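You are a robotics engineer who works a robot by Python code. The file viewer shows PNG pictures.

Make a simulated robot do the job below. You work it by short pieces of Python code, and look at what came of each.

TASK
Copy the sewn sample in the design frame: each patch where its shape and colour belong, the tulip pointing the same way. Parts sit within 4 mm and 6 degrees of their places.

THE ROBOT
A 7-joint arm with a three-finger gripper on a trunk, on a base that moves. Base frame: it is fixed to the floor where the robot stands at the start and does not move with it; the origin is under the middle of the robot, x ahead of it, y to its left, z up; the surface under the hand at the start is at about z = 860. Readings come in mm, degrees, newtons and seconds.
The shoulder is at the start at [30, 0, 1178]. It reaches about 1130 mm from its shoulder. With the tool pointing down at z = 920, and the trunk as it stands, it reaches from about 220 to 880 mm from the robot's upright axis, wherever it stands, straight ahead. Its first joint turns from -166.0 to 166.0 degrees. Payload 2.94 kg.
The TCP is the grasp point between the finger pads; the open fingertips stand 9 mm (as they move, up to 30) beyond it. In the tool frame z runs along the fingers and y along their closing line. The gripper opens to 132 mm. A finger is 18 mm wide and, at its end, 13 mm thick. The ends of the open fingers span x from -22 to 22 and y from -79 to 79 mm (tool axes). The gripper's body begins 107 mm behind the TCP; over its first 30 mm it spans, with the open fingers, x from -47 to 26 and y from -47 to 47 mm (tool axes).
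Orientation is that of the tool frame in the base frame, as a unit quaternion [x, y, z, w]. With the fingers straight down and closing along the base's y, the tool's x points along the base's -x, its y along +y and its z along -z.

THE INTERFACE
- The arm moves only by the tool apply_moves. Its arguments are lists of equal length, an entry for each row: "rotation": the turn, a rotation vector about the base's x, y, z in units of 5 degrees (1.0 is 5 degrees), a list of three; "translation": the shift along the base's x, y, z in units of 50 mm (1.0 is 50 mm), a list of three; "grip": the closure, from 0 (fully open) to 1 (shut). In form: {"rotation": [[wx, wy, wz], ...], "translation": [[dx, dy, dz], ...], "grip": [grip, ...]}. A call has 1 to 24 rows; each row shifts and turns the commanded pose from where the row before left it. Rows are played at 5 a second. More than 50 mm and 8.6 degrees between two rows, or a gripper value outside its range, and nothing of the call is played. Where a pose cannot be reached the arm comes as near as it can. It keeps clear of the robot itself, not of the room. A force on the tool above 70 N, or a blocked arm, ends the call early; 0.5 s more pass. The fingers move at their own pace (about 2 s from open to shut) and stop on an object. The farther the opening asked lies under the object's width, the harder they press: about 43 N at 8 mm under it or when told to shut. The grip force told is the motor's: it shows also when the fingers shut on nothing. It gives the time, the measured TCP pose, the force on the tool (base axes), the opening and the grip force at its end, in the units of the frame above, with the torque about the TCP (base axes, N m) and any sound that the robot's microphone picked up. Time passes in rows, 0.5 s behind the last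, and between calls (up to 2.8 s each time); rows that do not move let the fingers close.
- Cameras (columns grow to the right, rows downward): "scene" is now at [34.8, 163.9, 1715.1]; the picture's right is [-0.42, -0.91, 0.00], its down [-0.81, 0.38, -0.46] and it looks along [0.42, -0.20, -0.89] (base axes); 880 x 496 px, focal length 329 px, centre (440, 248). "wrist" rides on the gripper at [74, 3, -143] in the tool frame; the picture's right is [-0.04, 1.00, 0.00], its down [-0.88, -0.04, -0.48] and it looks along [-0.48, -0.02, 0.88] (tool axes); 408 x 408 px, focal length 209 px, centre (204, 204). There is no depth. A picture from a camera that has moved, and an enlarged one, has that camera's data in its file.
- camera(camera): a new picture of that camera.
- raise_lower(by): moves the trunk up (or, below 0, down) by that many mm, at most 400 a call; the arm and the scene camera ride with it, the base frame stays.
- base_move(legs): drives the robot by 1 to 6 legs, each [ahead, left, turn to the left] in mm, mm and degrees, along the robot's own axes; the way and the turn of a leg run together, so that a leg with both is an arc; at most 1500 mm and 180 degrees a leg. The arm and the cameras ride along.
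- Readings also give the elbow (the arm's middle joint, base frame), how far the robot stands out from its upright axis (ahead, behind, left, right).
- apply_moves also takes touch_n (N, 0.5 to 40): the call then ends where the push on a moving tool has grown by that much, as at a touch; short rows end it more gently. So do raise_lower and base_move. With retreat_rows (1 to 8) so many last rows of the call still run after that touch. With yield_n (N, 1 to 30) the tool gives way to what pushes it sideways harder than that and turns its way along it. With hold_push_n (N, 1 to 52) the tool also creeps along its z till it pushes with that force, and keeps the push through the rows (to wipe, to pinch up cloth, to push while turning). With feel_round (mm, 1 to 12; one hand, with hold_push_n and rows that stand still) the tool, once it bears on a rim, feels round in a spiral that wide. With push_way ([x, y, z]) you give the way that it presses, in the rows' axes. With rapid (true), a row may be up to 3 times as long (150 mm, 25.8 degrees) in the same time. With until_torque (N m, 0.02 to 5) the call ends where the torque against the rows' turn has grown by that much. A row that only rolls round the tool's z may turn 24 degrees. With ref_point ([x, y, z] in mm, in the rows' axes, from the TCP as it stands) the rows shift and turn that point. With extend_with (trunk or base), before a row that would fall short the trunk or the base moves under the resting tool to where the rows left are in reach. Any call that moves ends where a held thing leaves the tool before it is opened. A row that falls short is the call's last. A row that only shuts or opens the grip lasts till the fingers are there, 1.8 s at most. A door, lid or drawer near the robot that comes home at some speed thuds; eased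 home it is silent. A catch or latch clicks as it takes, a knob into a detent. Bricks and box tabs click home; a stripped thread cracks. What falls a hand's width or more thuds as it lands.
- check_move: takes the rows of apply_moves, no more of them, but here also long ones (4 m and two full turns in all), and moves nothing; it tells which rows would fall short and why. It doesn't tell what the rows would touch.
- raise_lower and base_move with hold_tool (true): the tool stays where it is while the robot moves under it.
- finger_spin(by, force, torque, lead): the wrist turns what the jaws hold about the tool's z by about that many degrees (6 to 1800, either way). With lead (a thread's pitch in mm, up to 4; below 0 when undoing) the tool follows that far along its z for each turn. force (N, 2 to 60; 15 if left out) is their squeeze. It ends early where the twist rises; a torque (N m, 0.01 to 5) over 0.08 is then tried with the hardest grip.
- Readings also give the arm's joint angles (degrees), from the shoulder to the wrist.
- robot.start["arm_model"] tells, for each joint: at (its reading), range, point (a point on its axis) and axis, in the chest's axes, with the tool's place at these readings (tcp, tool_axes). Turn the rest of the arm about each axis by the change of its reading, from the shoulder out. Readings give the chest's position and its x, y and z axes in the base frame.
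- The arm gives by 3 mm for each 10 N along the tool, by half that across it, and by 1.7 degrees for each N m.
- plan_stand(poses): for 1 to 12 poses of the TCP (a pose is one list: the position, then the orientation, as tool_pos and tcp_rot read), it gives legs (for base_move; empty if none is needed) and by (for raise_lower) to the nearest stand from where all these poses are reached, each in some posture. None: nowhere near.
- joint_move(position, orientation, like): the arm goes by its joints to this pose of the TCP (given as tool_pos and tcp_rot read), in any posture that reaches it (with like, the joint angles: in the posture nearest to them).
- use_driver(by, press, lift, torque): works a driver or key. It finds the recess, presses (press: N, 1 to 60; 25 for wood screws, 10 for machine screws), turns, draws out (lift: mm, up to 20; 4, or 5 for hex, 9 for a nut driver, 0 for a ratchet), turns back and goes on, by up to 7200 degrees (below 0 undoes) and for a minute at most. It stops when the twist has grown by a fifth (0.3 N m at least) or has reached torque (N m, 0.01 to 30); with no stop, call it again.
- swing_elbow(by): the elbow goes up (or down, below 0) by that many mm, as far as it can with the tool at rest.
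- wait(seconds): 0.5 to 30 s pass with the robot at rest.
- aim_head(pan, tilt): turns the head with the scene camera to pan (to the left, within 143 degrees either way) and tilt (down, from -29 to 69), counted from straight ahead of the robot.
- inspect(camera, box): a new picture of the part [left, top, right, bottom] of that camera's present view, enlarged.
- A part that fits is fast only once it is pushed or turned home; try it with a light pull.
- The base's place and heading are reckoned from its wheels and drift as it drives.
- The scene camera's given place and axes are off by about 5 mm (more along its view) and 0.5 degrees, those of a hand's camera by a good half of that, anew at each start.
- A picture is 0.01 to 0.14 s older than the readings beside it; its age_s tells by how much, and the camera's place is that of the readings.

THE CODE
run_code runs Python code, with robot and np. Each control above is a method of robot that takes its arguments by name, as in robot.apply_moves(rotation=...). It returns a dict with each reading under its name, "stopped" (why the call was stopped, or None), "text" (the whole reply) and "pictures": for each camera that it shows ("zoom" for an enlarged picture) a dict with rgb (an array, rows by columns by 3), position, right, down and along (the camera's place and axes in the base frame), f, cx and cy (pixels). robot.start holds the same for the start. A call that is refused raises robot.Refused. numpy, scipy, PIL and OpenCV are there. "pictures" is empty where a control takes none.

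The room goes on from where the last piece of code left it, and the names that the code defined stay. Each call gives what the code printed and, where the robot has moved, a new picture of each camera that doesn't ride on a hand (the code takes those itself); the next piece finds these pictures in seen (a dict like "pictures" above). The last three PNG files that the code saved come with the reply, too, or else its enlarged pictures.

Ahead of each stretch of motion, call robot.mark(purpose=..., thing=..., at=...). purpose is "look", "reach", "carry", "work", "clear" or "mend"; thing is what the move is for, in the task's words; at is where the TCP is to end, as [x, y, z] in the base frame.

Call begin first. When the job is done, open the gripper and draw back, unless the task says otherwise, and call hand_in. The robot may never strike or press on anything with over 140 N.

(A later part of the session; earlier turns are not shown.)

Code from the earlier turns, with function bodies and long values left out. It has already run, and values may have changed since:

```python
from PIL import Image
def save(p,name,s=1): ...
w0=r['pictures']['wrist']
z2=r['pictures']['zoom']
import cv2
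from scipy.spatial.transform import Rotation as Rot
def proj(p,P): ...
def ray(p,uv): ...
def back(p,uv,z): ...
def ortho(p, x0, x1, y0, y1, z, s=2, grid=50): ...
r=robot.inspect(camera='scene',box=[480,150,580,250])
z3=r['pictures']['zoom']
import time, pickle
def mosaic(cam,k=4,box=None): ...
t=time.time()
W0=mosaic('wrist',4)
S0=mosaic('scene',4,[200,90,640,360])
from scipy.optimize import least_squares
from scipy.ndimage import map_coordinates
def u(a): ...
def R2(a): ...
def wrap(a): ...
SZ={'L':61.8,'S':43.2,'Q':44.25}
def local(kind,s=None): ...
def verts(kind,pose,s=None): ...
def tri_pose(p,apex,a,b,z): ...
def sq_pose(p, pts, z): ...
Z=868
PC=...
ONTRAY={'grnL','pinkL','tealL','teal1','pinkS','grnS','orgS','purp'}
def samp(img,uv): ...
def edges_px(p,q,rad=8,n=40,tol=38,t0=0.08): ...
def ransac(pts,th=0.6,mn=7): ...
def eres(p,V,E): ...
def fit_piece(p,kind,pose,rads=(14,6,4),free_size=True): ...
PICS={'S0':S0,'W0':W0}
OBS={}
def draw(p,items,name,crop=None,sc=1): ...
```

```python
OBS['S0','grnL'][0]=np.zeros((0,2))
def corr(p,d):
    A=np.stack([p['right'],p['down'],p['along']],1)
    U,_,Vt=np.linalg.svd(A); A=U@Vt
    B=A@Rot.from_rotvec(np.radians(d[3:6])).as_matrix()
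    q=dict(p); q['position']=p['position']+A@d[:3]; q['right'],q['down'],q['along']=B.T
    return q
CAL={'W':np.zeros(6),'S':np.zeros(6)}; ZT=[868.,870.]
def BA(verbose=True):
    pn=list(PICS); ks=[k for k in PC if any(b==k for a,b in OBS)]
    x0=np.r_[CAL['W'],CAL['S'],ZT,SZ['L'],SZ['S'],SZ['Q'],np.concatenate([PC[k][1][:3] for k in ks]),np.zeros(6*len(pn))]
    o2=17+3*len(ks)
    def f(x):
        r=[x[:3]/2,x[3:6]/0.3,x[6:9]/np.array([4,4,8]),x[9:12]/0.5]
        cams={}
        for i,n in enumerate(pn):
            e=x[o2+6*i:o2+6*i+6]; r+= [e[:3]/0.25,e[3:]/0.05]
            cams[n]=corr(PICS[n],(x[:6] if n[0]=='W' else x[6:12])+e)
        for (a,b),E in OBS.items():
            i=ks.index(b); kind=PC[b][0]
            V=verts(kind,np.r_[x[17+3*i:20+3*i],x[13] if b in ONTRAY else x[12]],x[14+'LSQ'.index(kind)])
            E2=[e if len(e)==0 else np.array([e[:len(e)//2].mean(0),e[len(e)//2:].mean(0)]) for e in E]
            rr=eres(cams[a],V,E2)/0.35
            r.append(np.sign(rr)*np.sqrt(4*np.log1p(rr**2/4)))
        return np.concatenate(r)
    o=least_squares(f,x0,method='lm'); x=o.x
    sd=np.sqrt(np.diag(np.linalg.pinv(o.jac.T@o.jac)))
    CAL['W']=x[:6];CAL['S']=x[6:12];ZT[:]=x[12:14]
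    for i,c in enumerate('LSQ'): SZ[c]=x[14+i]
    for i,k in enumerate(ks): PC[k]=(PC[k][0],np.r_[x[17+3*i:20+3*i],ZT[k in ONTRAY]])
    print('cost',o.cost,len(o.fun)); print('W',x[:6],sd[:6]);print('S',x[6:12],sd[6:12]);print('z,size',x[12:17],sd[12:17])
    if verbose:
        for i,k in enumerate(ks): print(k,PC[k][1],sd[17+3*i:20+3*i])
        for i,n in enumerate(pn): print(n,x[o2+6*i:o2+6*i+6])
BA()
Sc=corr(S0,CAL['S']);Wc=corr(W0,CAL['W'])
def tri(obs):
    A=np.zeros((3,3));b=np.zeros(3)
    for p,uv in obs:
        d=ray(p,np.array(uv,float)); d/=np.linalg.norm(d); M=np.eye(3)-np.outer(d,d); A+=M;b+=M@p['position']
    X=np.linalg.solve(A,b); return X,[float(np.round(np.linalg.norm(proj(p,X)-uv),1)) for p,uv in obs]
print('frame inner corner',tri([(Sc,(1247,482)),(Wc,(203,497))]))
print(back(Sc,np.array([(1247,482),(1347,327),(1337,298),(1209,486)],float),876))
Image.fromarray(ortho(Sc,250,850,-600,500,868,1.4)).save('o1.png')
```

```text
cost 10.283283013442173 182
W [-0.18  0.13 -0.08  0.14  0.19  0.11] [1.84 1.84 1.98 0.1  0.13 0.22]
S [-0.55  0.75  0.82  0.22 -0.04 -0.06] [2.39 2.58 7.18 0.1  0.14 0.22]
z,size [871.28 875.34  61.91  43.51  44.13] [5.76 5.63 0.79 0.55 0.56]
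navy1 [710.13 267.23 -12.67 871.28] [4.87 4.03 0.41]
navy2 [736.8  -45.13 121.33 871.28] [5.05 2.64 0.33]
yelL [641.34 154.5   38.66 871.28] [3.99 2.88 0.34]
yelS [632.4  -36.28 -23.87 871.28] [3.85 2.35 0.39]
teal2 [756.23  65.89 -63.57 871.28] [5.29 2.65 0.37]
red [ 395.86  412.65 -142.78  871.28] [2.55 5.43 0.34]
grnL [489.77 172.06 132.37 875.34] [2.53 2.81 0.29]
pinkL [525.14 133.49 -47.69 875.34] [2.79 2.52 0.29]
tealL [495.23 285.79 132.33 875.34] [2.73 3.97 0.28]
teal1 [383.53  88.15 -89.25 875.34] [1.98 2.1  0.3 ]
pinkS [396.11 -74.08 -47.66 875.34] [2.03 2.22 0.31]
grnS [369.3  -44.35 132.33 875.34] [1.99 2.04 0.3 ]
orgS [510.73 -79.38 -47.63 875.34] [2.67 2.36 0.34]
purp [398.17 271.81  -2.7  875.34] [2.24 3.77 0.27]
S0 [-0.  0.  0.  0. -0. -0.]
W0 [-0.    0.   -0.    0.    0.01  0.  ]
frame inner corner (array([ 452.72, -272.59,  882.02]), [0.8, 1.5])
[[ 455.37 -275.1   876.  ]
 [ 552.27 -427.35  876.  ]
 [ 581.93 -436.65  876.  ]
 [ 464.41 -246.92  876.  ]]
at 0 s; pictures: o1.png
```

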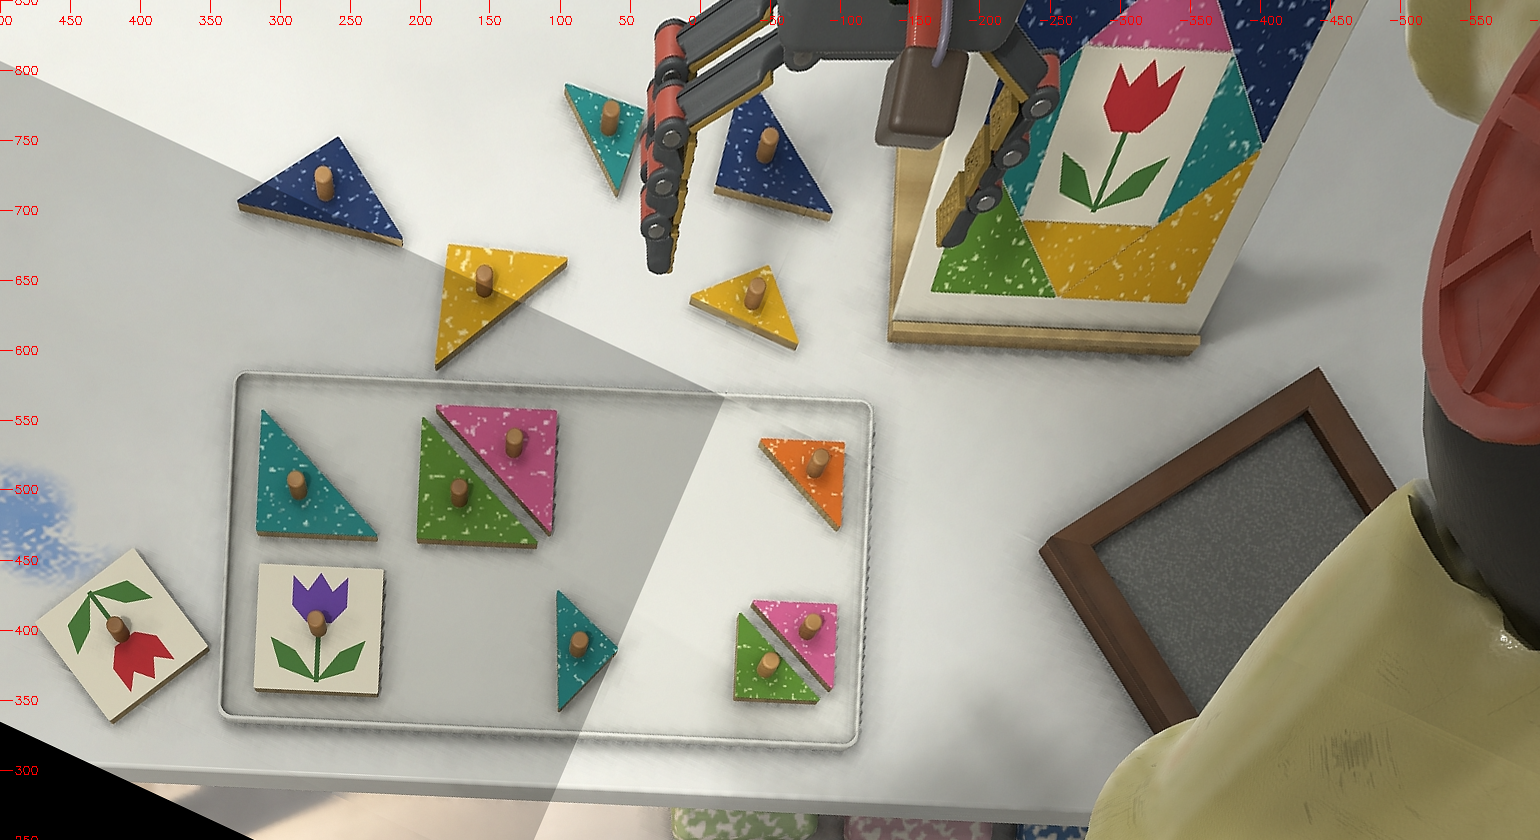

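```python
R0=Rot.from_quat([0,1,0,0])
def Rt(psi): return Rot.from_euler('z',psi,degrees=True)*R0
def yaw_of(R): x=R.apply([-1,0,0]); return np.degrees(np.arctan2(x[1],x[0]))
ST={'r':robot.start,'grip':0.0}
def pos(): return np.array(ST['r']['tool_pos'],float)
def rot(): return Rot.from_quat(ST['r']['tcp_rot'])
def show(r):
    R=Rot.from_quat(r['tcp_rot'])
    print('t',r['clock'],'pos',r['tool_pos'],'yaw %.2f'%yaw_of(R),'tilt',np.degrees(R.apply([0,0,1])[:2]),'F',r['wrist_force'],'T',r['wrist_torque'],'w',r['gripper_width'],r['finger_force'],'stop',r['stopped'],'j',r['joint angles'],[l for l in r['text'].split('\n') if 'sound' in l.lower() or 'heard' in l.lower()])
def curve(pts,rad):
    pts=[np.array(p,float) for p in pts]; out=[pts[0]]
    for i in range(1,len(pts)-1):
        a,b,c=pts[i-1:i+2]; la=np.linalg.norm(b-a); lc=np.linalg.norm(c-b)
        ra=min(rad,la*(0.6 if i==1 else 0.5)); rc=min(rad,lc*(0.7 if i==len(pts)-2 else 0.5))
        p0=b+(a-b)/la*ra; p2=b+(c-b)/lc*rc
        for t in np.linspace(0,1,20): out.append((1-t)**2*p0+2*t*(1-t)*b+t*t*p2)
    out.append(pts[-1]); out=np.array(out)
    s=np.r_[0,np.cumsum(np.linalg.norm(np.diff(out,axis=0),axis=1))]
    return out,s
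def plan(pts,psi=None,grip=None,vmax=46,acc=14,rad=90,turn=(0,1),gspan=(0,1),dpsi=None,Rend=None,v0=6):
    P,s=curve([pos()]+list(pts),rad); L=s[-1]
    Ra=rot(); ya=yaw_of(Ra)
    if Rend is not None: psi=yaw_of(Rend)
    if dpsi is None: dpsi=0 if psi is None else wrap(psi-ya)
    Rb=Rend if Rend is not None else (Rt(ya+dpsi) if (psi is not None or dpsi) else Ra)
    res=((Rot.from_euler('z',dpsi,degrees=True)*Ra).inv()*Rb).as_rotvec()
    g0=ST['grip']; g1=g0 if grip is None else grip
    for n in range(1,80):
        i=np.arange(n); v=np.minimum(vmax,np.minimum(v0+acc*i,v0+acc*i[::-1])).astype(float)
        if v.sum()<L: continue
        sk=np.r_[0,np.cumsum(v)]/v.sum()*L
        X=np.stack([np.interp(sk,s,P[:,k]) for k in range(3)],1)
        act=(sk[:-1]>=turn[0]*L-1e-6)&(sk[1:]<=turn[1]*L+1e-6); m=act.sum()
        if m==0: continue
        j=np.arange(m); w=np.zeros(n); w[act]=np.minimum(1,np.minimum(0.4+0.4*j,0.4+0.4*j[::-1]))
        fr=np.r_[0,np.cumsum(w)]/w.sum()
        if abs(dpsi)*np.diff(fr).max()<=8.4: break
    Rs=[Rot.from_euler('z',dpsi*f,degrees=True)*Ra*Rot.from_rotvec(res*f) for f in fr]
    g=g0+(g1-g0)*np.clip((np.arange(1,n+1)/n-gspan[0])/(gspan[1]-gspan[0]),0,1)
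    return dict(rotation=[(np.degrees((Rs[k+1]*Rs[k].inv()).as_rotvec())/5).tolist() for k in range(n)],translation=(np.diff(X,axis=0)/50).tolist(),grip=g.tolist())
def still(g,n=1): return dict(rotation=[[0,0,0]]*n,translation=[[0,0,0]]*n,grip=[g]*n)
def cat(*a): return {k:sum((x[k] for x in a),[]) for k in a[0]}
def run(rows,**kw):
    r=robot.apply_moves(**rows,**kw); ST['r']=r; ST['grip']=rows['grip'][-1]; show(r); return r
OPEN=1-36/132
tgt=[*PC['navy1'][1][:2],962]
rows=plan([[tgt[0]-20,tgt[1]-25,1010],tgt],psi=-10,grip=OPEN,gspan=(0,0.7))
print(len(rows['grip']),robot.check_move(**rows)['text'])
robot.mark(purpose='reach',thing='large navy patch',at=[float(tgt[0]),float(tgt[1]),903])
r=run(rows); print(tgt); print(r['text'])
W1=mosaic('wrist',4); W1['tool']=(pos(),rot()); save(W1,'W1.png')
```

```text
12 every row is in reach
t 3.5 pos [709.9, 264.5, 965.4] yaw -10.10 tilt [-0.11  0.01] F [0.2, -0.6, -0.3] T [-0.02, 0.02, 0.0] w 36.5 0.0 stop None j [-21.1, 41.0, 15.9, 66.9, 0.1, 55.9, 31.2] []
[np.float64(710.1320880538406), np.float64(267.23252106212004), 962]
clock: 3.5
tool_pos: [709.9, 264.5, 965.4]
tcp_rot: [0.088, 0.996, 0.0, -0.001]
wrist_force: [0.2, -0.6, -0.3]
wrist_torque: [-0.02, 0.02, 0.0]
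gripper_width: 36.5
finger_force: 0.0
joint angles: [-21.1, 41.0, 15.9, 66.9, 0.1, 55.9, 31.2]
elbow: [365.8, 131.3, 1435.4]
joints allow a turn about the tool's z of: [140.0, -200.0]
trunk travel left (down, up): [-242.0, 298.0]
robot x, y, heading: [2.5, -1.4, 0.2]
stands out: [773.0, 270.0, 321.0, 270.0]
chest position: [7.4, 2.5, 1177.7]
chest axes: [[1.0, 0.0, -0.0058], [0.0, 1.0, -0.0029], [0.0058, 0.0029, 1.0]]
head pan, tilt: [-25.0, 62.5]
at 4 s; pictures: scene, W1.png
```

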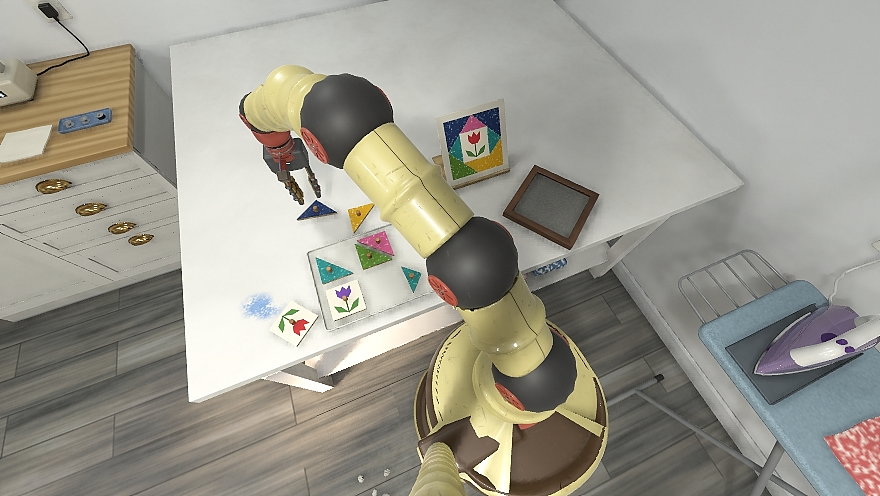

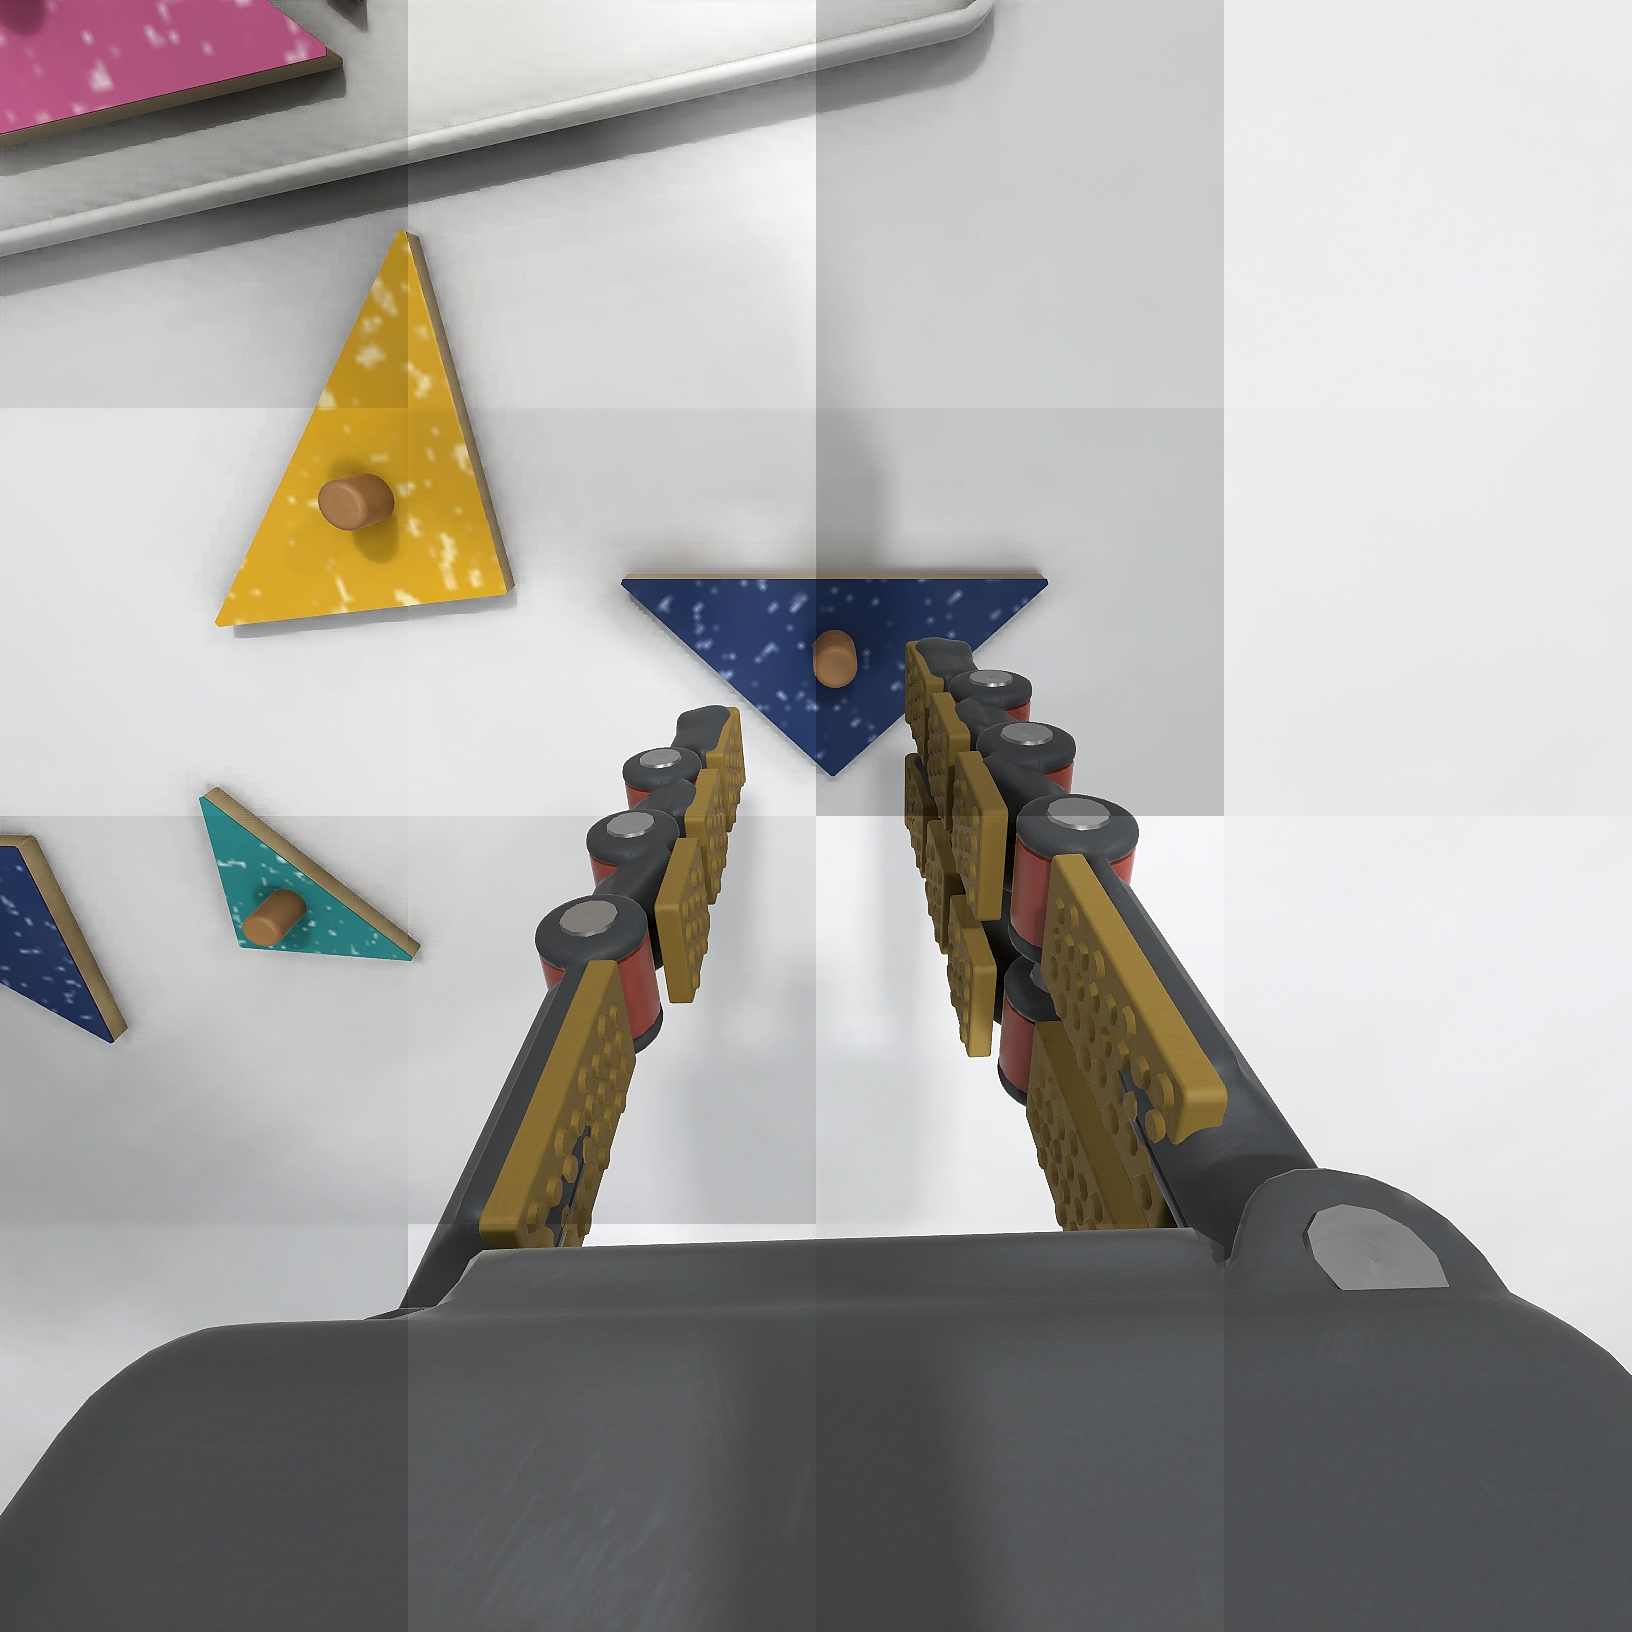

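```python
def axes(p):
    A=np.stack([p['right'],p['down'],p['along']],1); U,_,Vt=np.linalg.svd(A); return U@Vt
Rs0=Rot.from_quat(robot.start['tcp_rot'])
MP=Rs0.inv().apply(W0['position']-np.array(robot.start['tool_pos'])); MR=Rs0.inv().as_matrix()@axes(W0)
print(MP,MR)
def tool_of(p):
    R=axes(p)@MR.T; return p['position']-R@MP,Rot.from_matrix(R)
print(tool_of(W1)[0],yaw_of(tool_of(W1)[1]))
r=robot.camera(camera='wrist'); print(r.keys(), r['text'], tool_of(r['pictures']['wrist'])[0])
S1=mosaic('scene',4,[200,90,640,360])
zf=robot.inspect(camera='scene',box=[480,162,630,252])['pictures']['zoom']; save(zf,'zf.png',1.6)
zs=robot.inspect(camera='scene',box=[420,95,530,195])['pictures']['zoom']; save(zs,'zs.png',1.6)
zg=robot.inspect(camera='scene',box=[240,145,386,227])['pictures']['zoom']; save(zg,'zg.png',1.6)
```

```text
[  72.49    2.21 -144.46] [[-0.04 -0.88 -0.48]
 [ 1.   -0.04 -0.02]
 [-0.   -0.48  0.88]]
[710.3  265.07 964.32] -10.09535465044978
dict_keys(['stopped', 'text', 'taken', 'pictures']) taken [710.3  265.07 964.32]
at 4 s; pictures: zf.png, zs.png, zg.png
```

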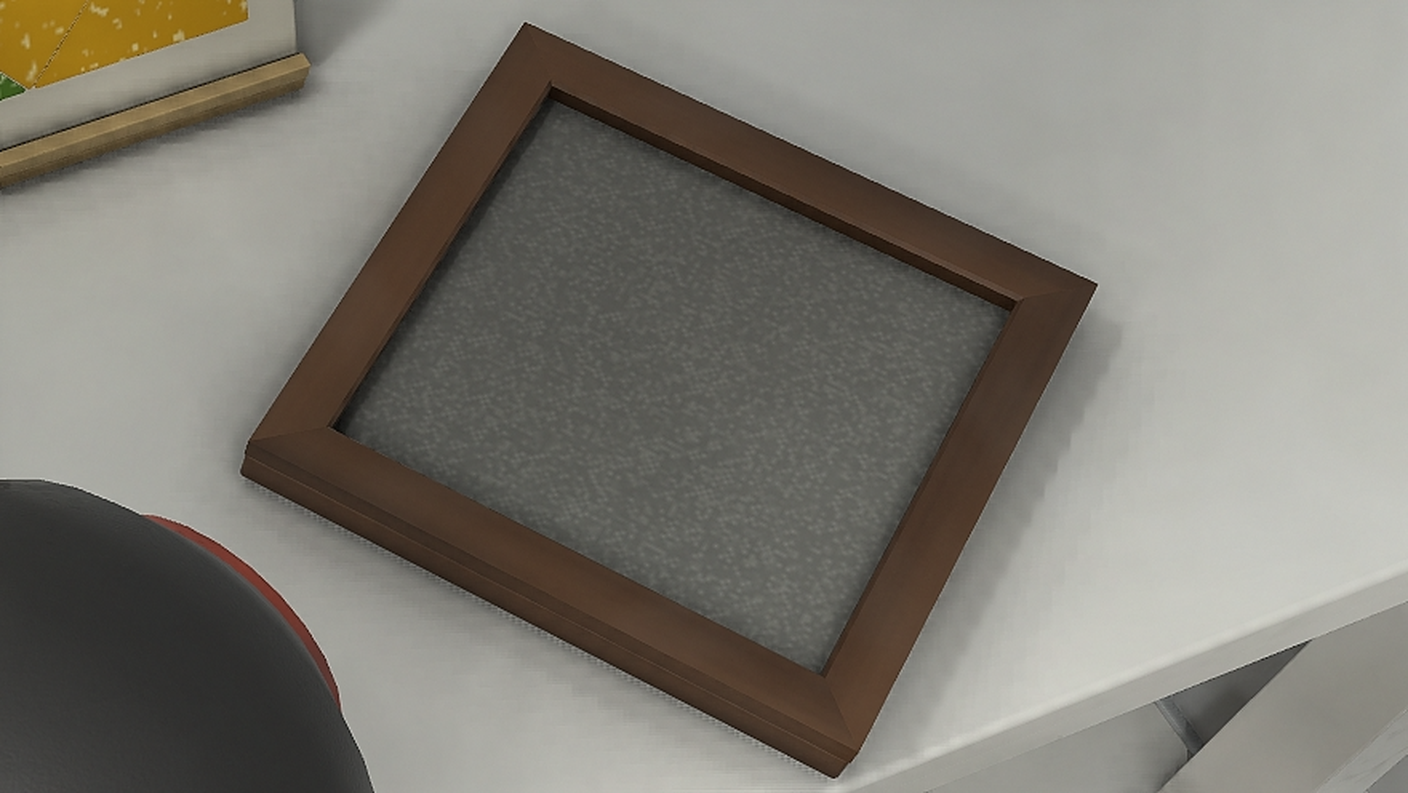

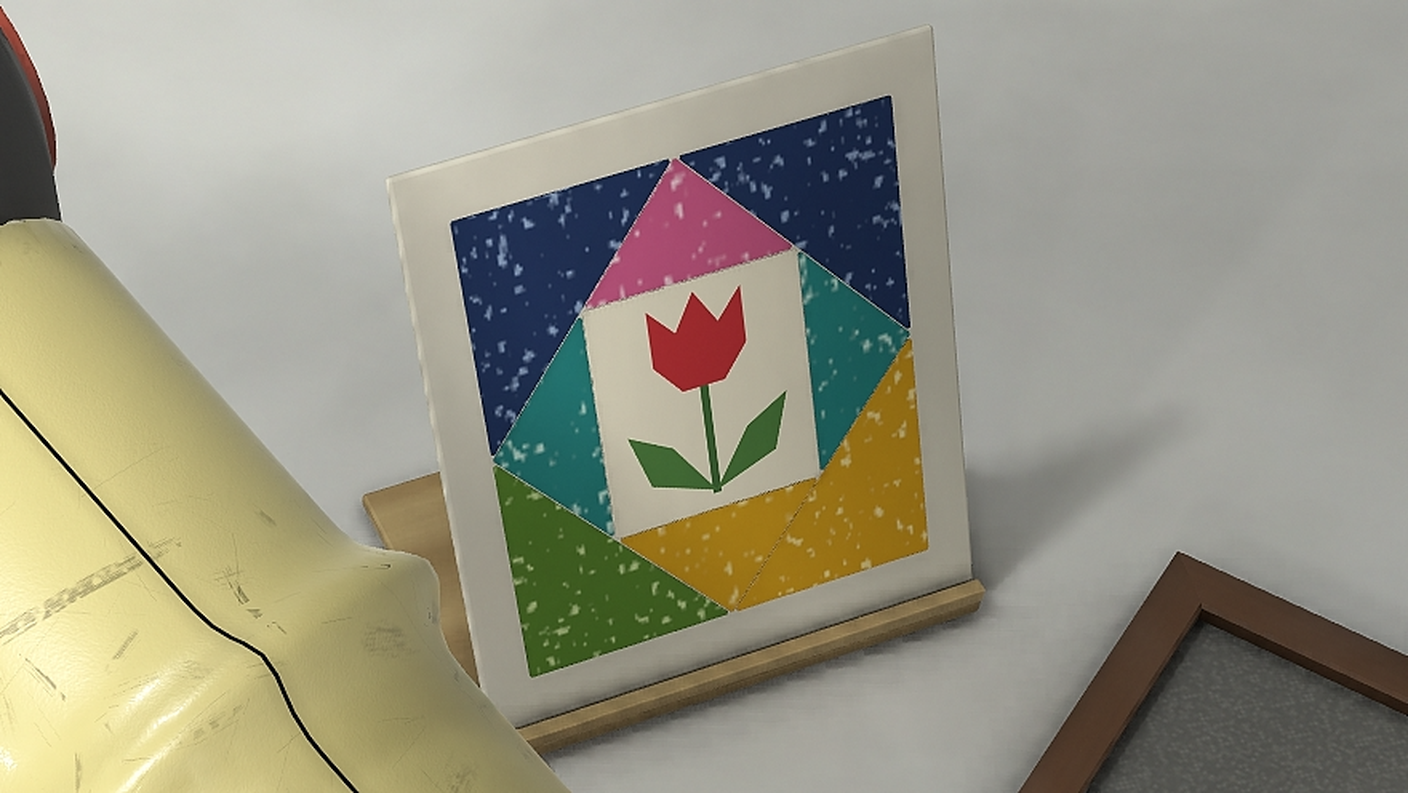

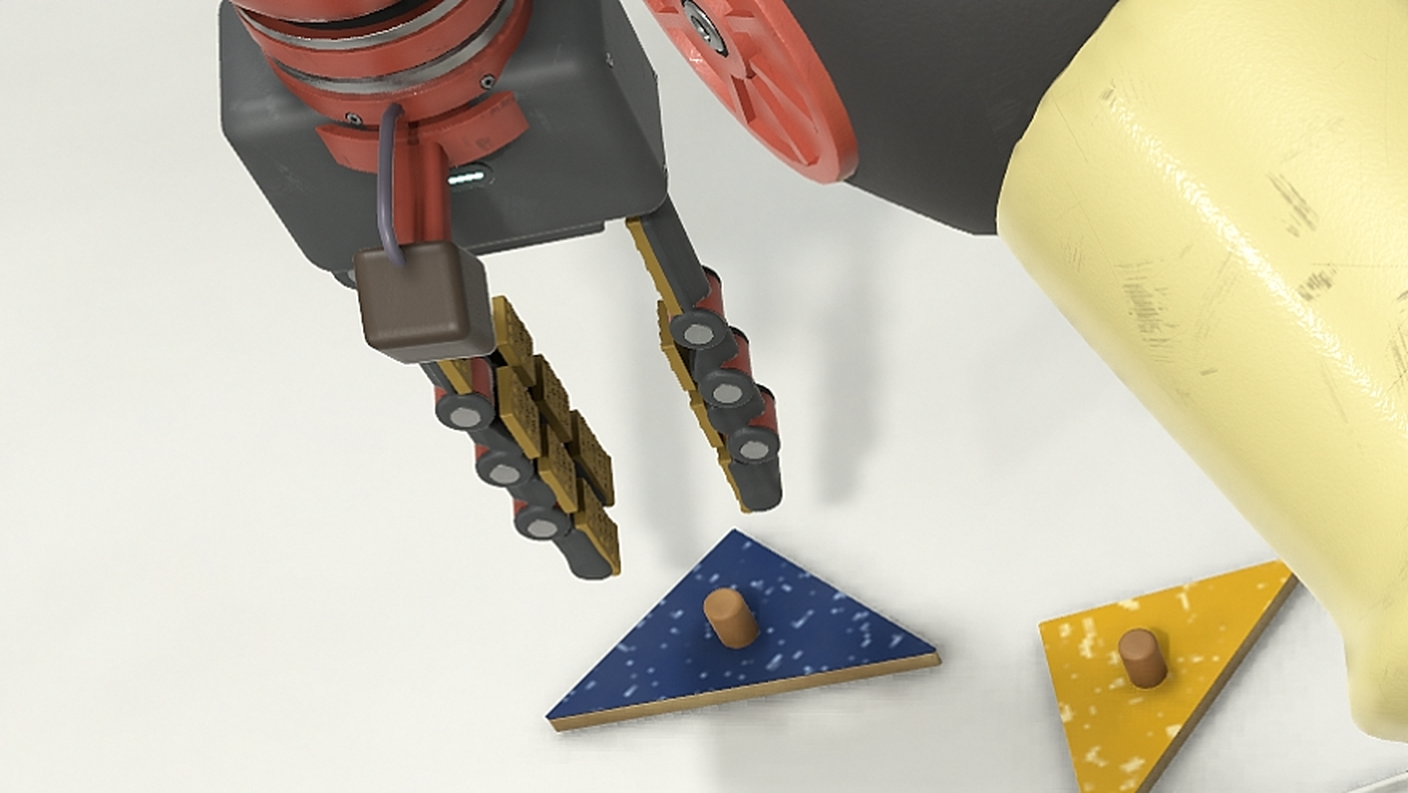

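```python
def add_pic(name,p,keys,rads=(14,6,4)):
    PICS[name]=p; pc=corr(p,CAL[name[0]])
    for k in keys:
        kind,pose=PC[k]
        po,s,E,rms=fit_piece(pc,kind,pose,rads); OBS[name,k]=E
        print(name,k,po,po-pose,round(s,2),[len(e) for e in E],round(rms,2))
add_pic('W1',W1,['navy1','yelL','teal2'],(22,8,4))
add_pic('S1',S1,['navy1','yelL','red','purp','tealL','pinkL','teal1'],(5,4))
BA()
draw(W1,[E for (a,b),E in OBS.items() if a=='W1'],'a.png',[150,200,1150,1000],1.4)
zw=robot.inspect(camera='wrist',box=[170,140,245,215])['pictures']['zoom']; save(zw,'zw.png',2.5)
Image.fromarray(zg['rgb'][230:470,310:550]).resize((960,960),Image.LANCZOS).save('b.png')
```

```text
W1 navy1 [711.97 269.84 -12.65 871.28] [1.84 2.61 0.01 0.  ] 61.55 [23, 37, 35] 0.09
W1 yelL [643.88 157.94  38.65 871.28] [ 2.54  3.45 -0.    0.  ] 61.41 [33, 33, 33] 0.17
W1 teal2 [757.83  70.01 -63.55 871.28] [1.6  4.12 0.03 0.  ] 43.62 [27, 34, 31] 0.11
S1 navy1 [710.1  267.14 -12.63 871.28] [-0.03 -0.09  0.04  0.  ] 62.03 [29, 31, 27] 0.13
S1 yelL [641.46 154.36  38.63 871.28] [ 0.12 -0.13 -0.03  0.  ] 61.73 [34, 27, 26] 0.11
S1 red [ 395.88  412.61 -142.77  871.28] [ 0.02 -0.05  0.02  0.  ] 44.14 [40, 39, 40, 39] 0.1
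S1 purp [398.16 271.75  -2.71 875.34] [-0.01 -0.06 -0.01  0.  ] 44.14 [40, 40, 40, 40] 0.11
S1 tealL [495.29 285.74 132.3  875.34] [ 0.06 -0.06 -0.03  0.  ] 61.87 [34, 29, 31] 0.15
S1 pinkL [525.13 133.39 -47.71 875.34] [-0.   -0.1  -0.02  0.  ] 61.84 [32, 31, 34] 0.18
S1 teal1 [383.7   88.26 -89.23 875.34] [0.17 0.11 0.01 0.  ] 43.65 [31, 32, 23] 0.2
cost 15.482692850755681 258
W [-0.61  0.45  0.33  0.21  0.16  0.14] [1.73 1.75 1.91 0.07 0.07 0.09]
S [-0.84  1.71 -4.93  0.18  0.02 -0.03] [2.18 2.04 2.4  0.08 0.08 0.09]
z,size [866.87 870.9   62.52  44.01  44.59] [1.98 2.05 0.11 0.1  0.08]
navy1 [713.19 269.09 -12.7  866.87] [1.76 1.77 0.14]
navy2 [739.95 -46.36 121.3  866.87] [1.69 1.66 0.24]
yelL [643.79 155.29  38.6  866.87] [1.74 1.73 0.13]
yelS [634.57 -37.34 -23.9  866.87] [1.69 1.69 0.32]
teal2 [759.57  65.76 -63.58 866.87] [1.69 1.68 0.21]
red [ 396.03  416.39 -142.83  866.87] [1.98 2.01 0.19]
grnL [490.76 173.24 132.32 870.9 ] [1.8  1.8  0.18]
pinkL [526.42 134.21 -47.74 870.9 ] [1.77 1.76 0.17]
tealL [496.36 288.12 132.28 870.9 ] [1.85 1.86 0.15]
teal1 [383.38  88.6  -89.3  870.9 ] [1.82 1.82 0.19]
pinkS [395.93 -75.4  -47.7  870.9 ] [1.78 1.81 0.21]
grnS [368.88 -45.32 132.28 870.9 ] [1.8  1.82 0.2 ]
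orgS [511.73 -80.81 -47.66 870.9 ] [1.73 1.75 0.26]
purp [398.28 274.12  -2.76 870.9 ] [1.89 1.91 0.14]
S0 [-0.01  0.01  0.02  0.    0.    0.  ]
W0 [ 0.01  0.03 -0.01 -0.01  0.01 -0.  ]
W1 [-0.02 -0.03  0.01  0.02 -0.    0.01]
S1 [ 0.01 -0.01 -0.03 -0.   -0.   -0.  ]
at 4 s; pictures: a.png, zw.png, b.png
```

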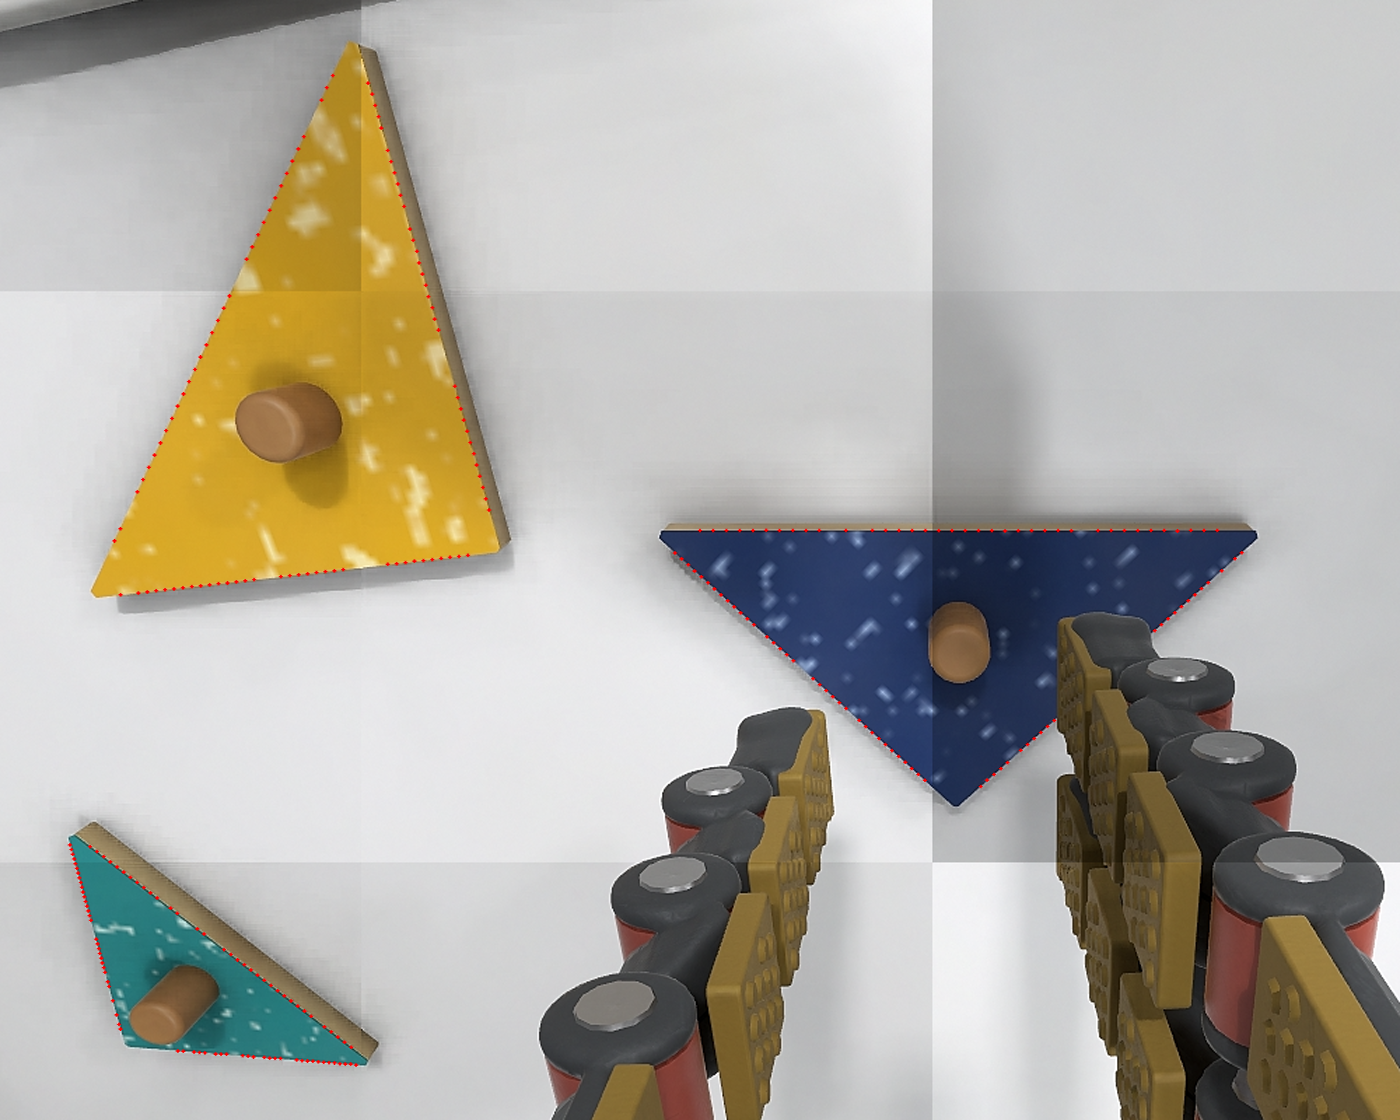

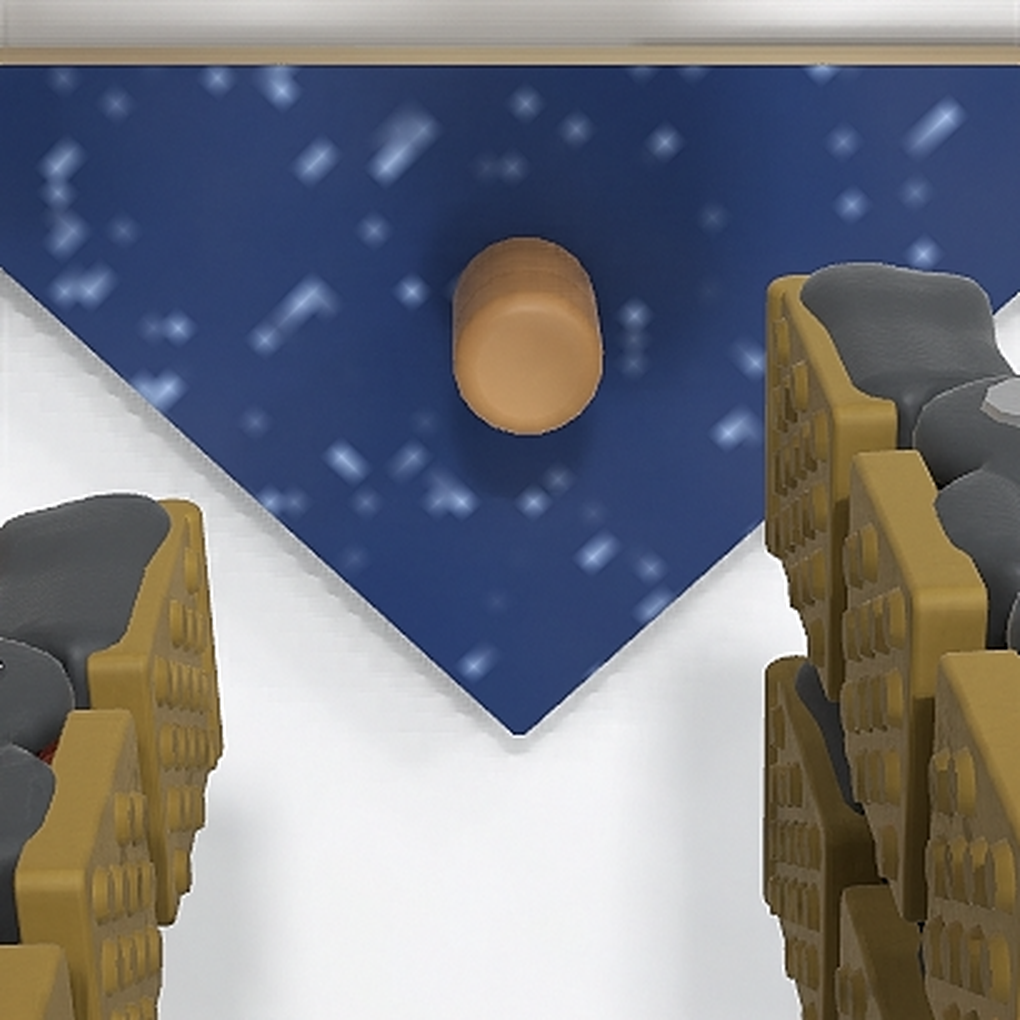

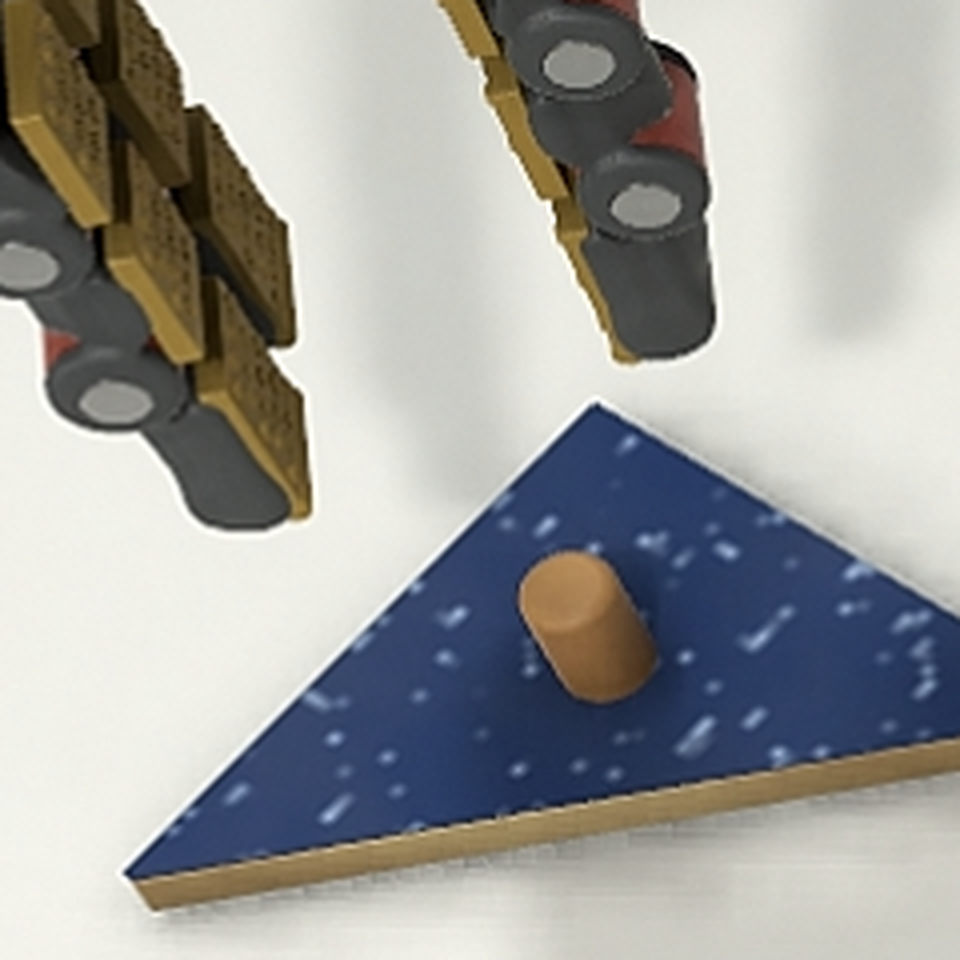

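```python
a=corr(zw,CAL['W']); b=corr(zg,CAL['S']); T1,R1=tool_of(W1)
A_=lambda x,y:np.array([x,y])/2.5; B_=lambda x,y:np.array([x/4+310,y/4+230])
for n,pa,pb in [('near pad tip inner corner',(770,283),(310,515)),('near pad top outer corner',(894,402),(196,392)),('far pad tip near corner',(768,662),(294,344)),('thumb tip near corner',(198,503),(616,360)),('thumb pad top outer',(90,655),(586,235)),('knob top',(528,367),(563,589))]:
    X,e=tri([(a,A_(*pa)),(b,B_(*pb))]); print(n,X,e,'tool',R1.inv().apply(X-T1))
print('knob base',back(a,A_(527,237),866.87),back(a,A_(527,310),866.87), back(b,B_(613,665),866.87))
print('knob dia',np.linalg.norm(back(a,A_(453,355),883)-back(a,A_(604,355),883)))
P=back(b,B_(133,882),866.87)
for z in (859,860,861,862): print(z,(proj(b,[P[0],P[1],z])-[310,230])*4)
f=corr(zf,CAL['S'])
for z in (876,878,880):
    Pi=back(f,np.array([(329,426),(551,81),(1020,301),(823,675)])/1.6,z); print(z,Pi.round(1).tolist(),np.linalg.norm(Pi-np.roll(Pi,1,0),axis=1),Pi.mean(0))
print(tri([(f,np.array([329,426])/1.6),(corr(W0,CAL['W']),(203,497))]))
Image.fromarray(np.hstack([cv2.resize(zf['rgb'][230:320,140:240],None,fx=7,fy=7,interpolation=cv2.INTER_CUBIC),cv2.resize(zf['rgb'][0:90,300:400],None,fx=7,fy=7,interpolation=cv2.INTER_CUBIC)])).save('a.png')
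draw(W0,[],'b.png',[120,420,320,580],5)
```

```text
near pad tip inner corner [694.44 287.47 935.19] [1.3, 0.4] tool [19.45 19.32 29.16]
near pad top outer corner [693.79 291.27 962.7 ] [1.0, 0.3] tool [20.85 22.9   1.65]
far pad tip near corner [719.76 282.95 935.31] [1.2, 0.4] tool [-6.26 19.31 28.96]
thumb tip near corner [700.51 248.69 935.93] [1.0, 0.3] tool [  6.68 -17.8   28.44]
thumb pad top outer [699.77 244.56 959.44] [0.1, 0.0] tool [  6.77 -22.03   4.94]
knob top [713.01 269.19 883.96] [0.5, 0.2] tool [-2.19  4.66 80.35]
knob base [707.23 270.64 866.87] [713.53 269.29 866.87] [712.67 268.63 866.87]
knob dia 12.386488951299203
859 [156.54 915.28]
860 [153.57 911.07]
861 [150.59 906.86]
862 [147.6  902.65]
876 [[455.1, -276.7, 876.0], [553.5, -431.3, 876.0], [397.6, -528.7, 876.0], [300.3, -375.0, 876.0]] [183.4  183.29 183.76 181.91] [ 426.65 -402.93  876.  ]
878 [[454.1, -275.6, 878.0], [552.3, -429.9, 878.0], [396.8, -527.0, 878.0], [299.7, -373.7, 878.0]] [182.96 182.85 183.32 181.48] [ 425.72 -401.57  878.  ]
880 [[453.2, -274.5, 880.0], [551.0, -428.5, 880.0], [395.9, -525.4, 880.0], [299.1, -372.4, 880.0]] [182.53 182.41 182.88 181.05] [ 424.8  -400.21  880.  ]
(array([ 452.68, -274.11,  881.16]), [0.3, 0.4])
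at 4 s; pictures: a.png, b.png
```

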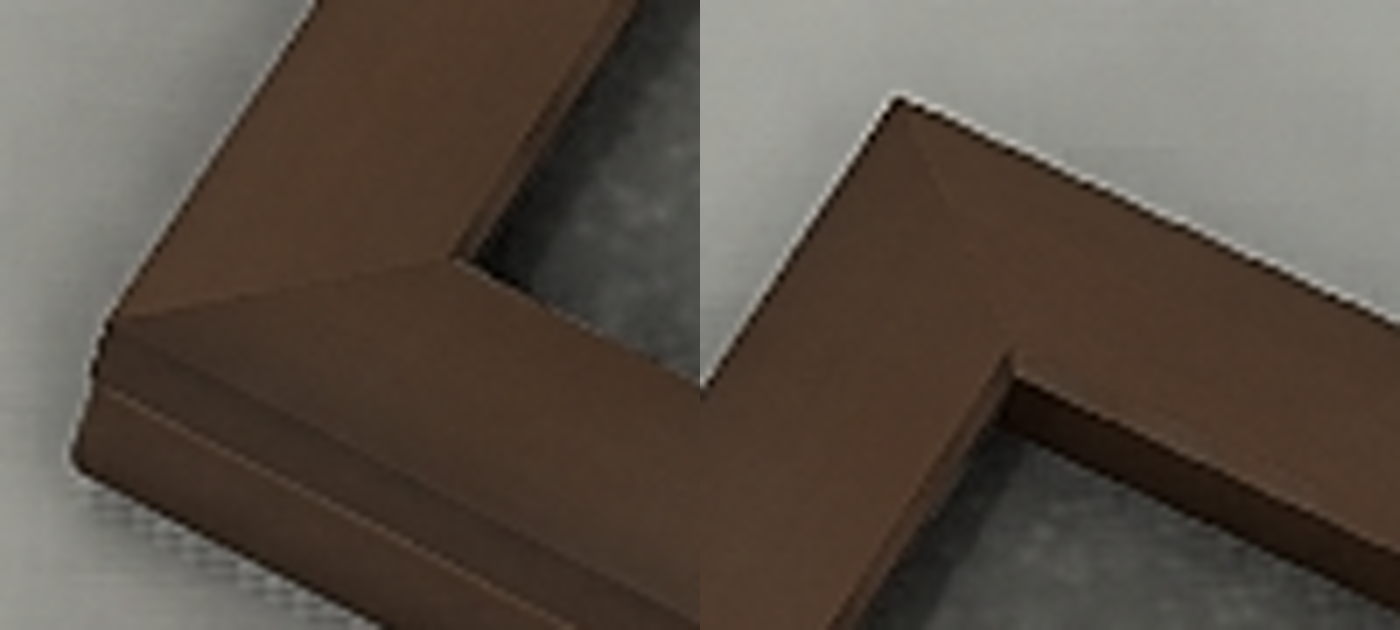

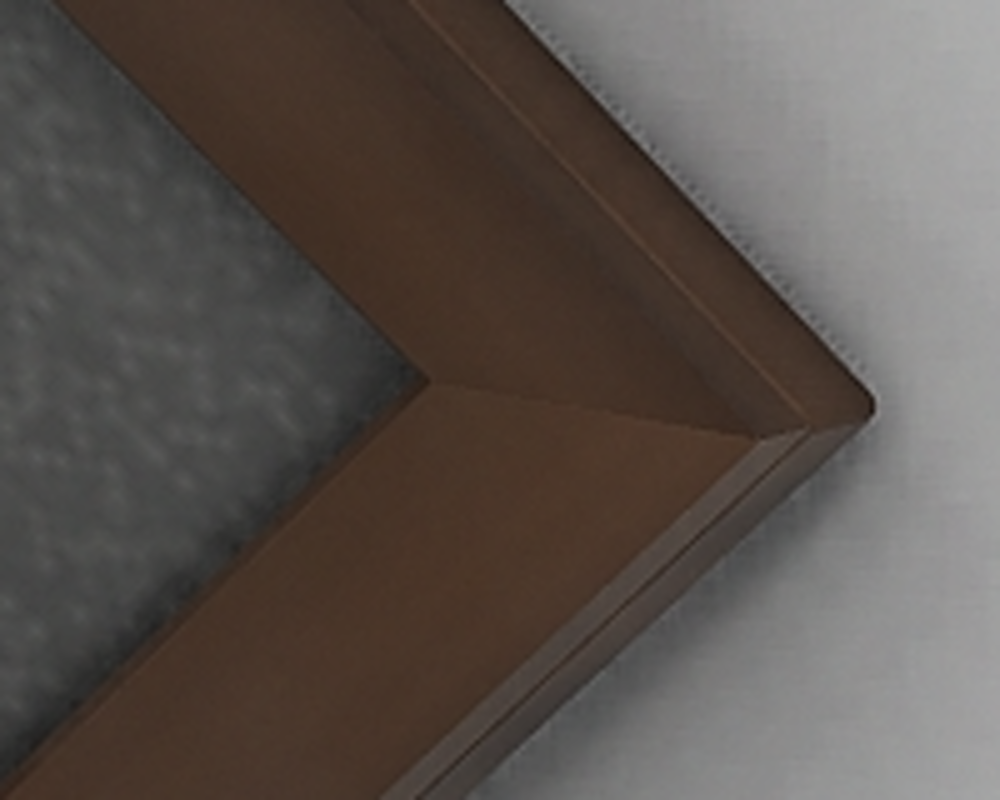

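```python
def plane_view(p,O,e1,e2,r1,r2,s):
    a_=np.arange(r1[0],r1[1],1/s); b_=np.arange(r2[0],r2[1],1/s)
    P=O+a_[None,:,None]*e1+b_[:,None,None]*e2
    uv=proj(p,P).astype(np.float32)-0.5
    im=cv2.remap(p['rgb'],uv[...,0],uv[...,1],cv2.INTER_CUBIC).copy()
    im=(255*(im/255.)**0.7).astype(np.uint8)
    for x in range(r1[0],r1[1],5):
        c=int((x-r1[0])*s); cv2.line(im,(c,0),(c,im.shape[0]),(255,0,0),1); cv2.putText(im,str(x),(c+2,14),0,0.45,(255,0,0),1)
    for y in range(r2[0],r2[1],5):
        c=int((y-r2[0])*s); cv2.line(im,(0,c),(14,c),(255,0,0),1); cv2.putText(im,str(y),(16,c+4),0,0.45,(255,0,0),1)
    return im
T0,R0_=tool_of(W0); w=corr(W0,CAL['W']); M=R0_.as_matrix()
i1=plane_view(w,T0+66.7*M[:,1],M[:,0],M[:,2],(-30,30),(-70,20),11)
i2=plane_view(w,T0-65.3*M[:,1],M[:,0],M[:,2],(-30,30),(-70,20),11)
Image.fromarray(np.hstack([i1,i2])).save('a.png')
```

```text
at 4 s; pictures: a.png
```

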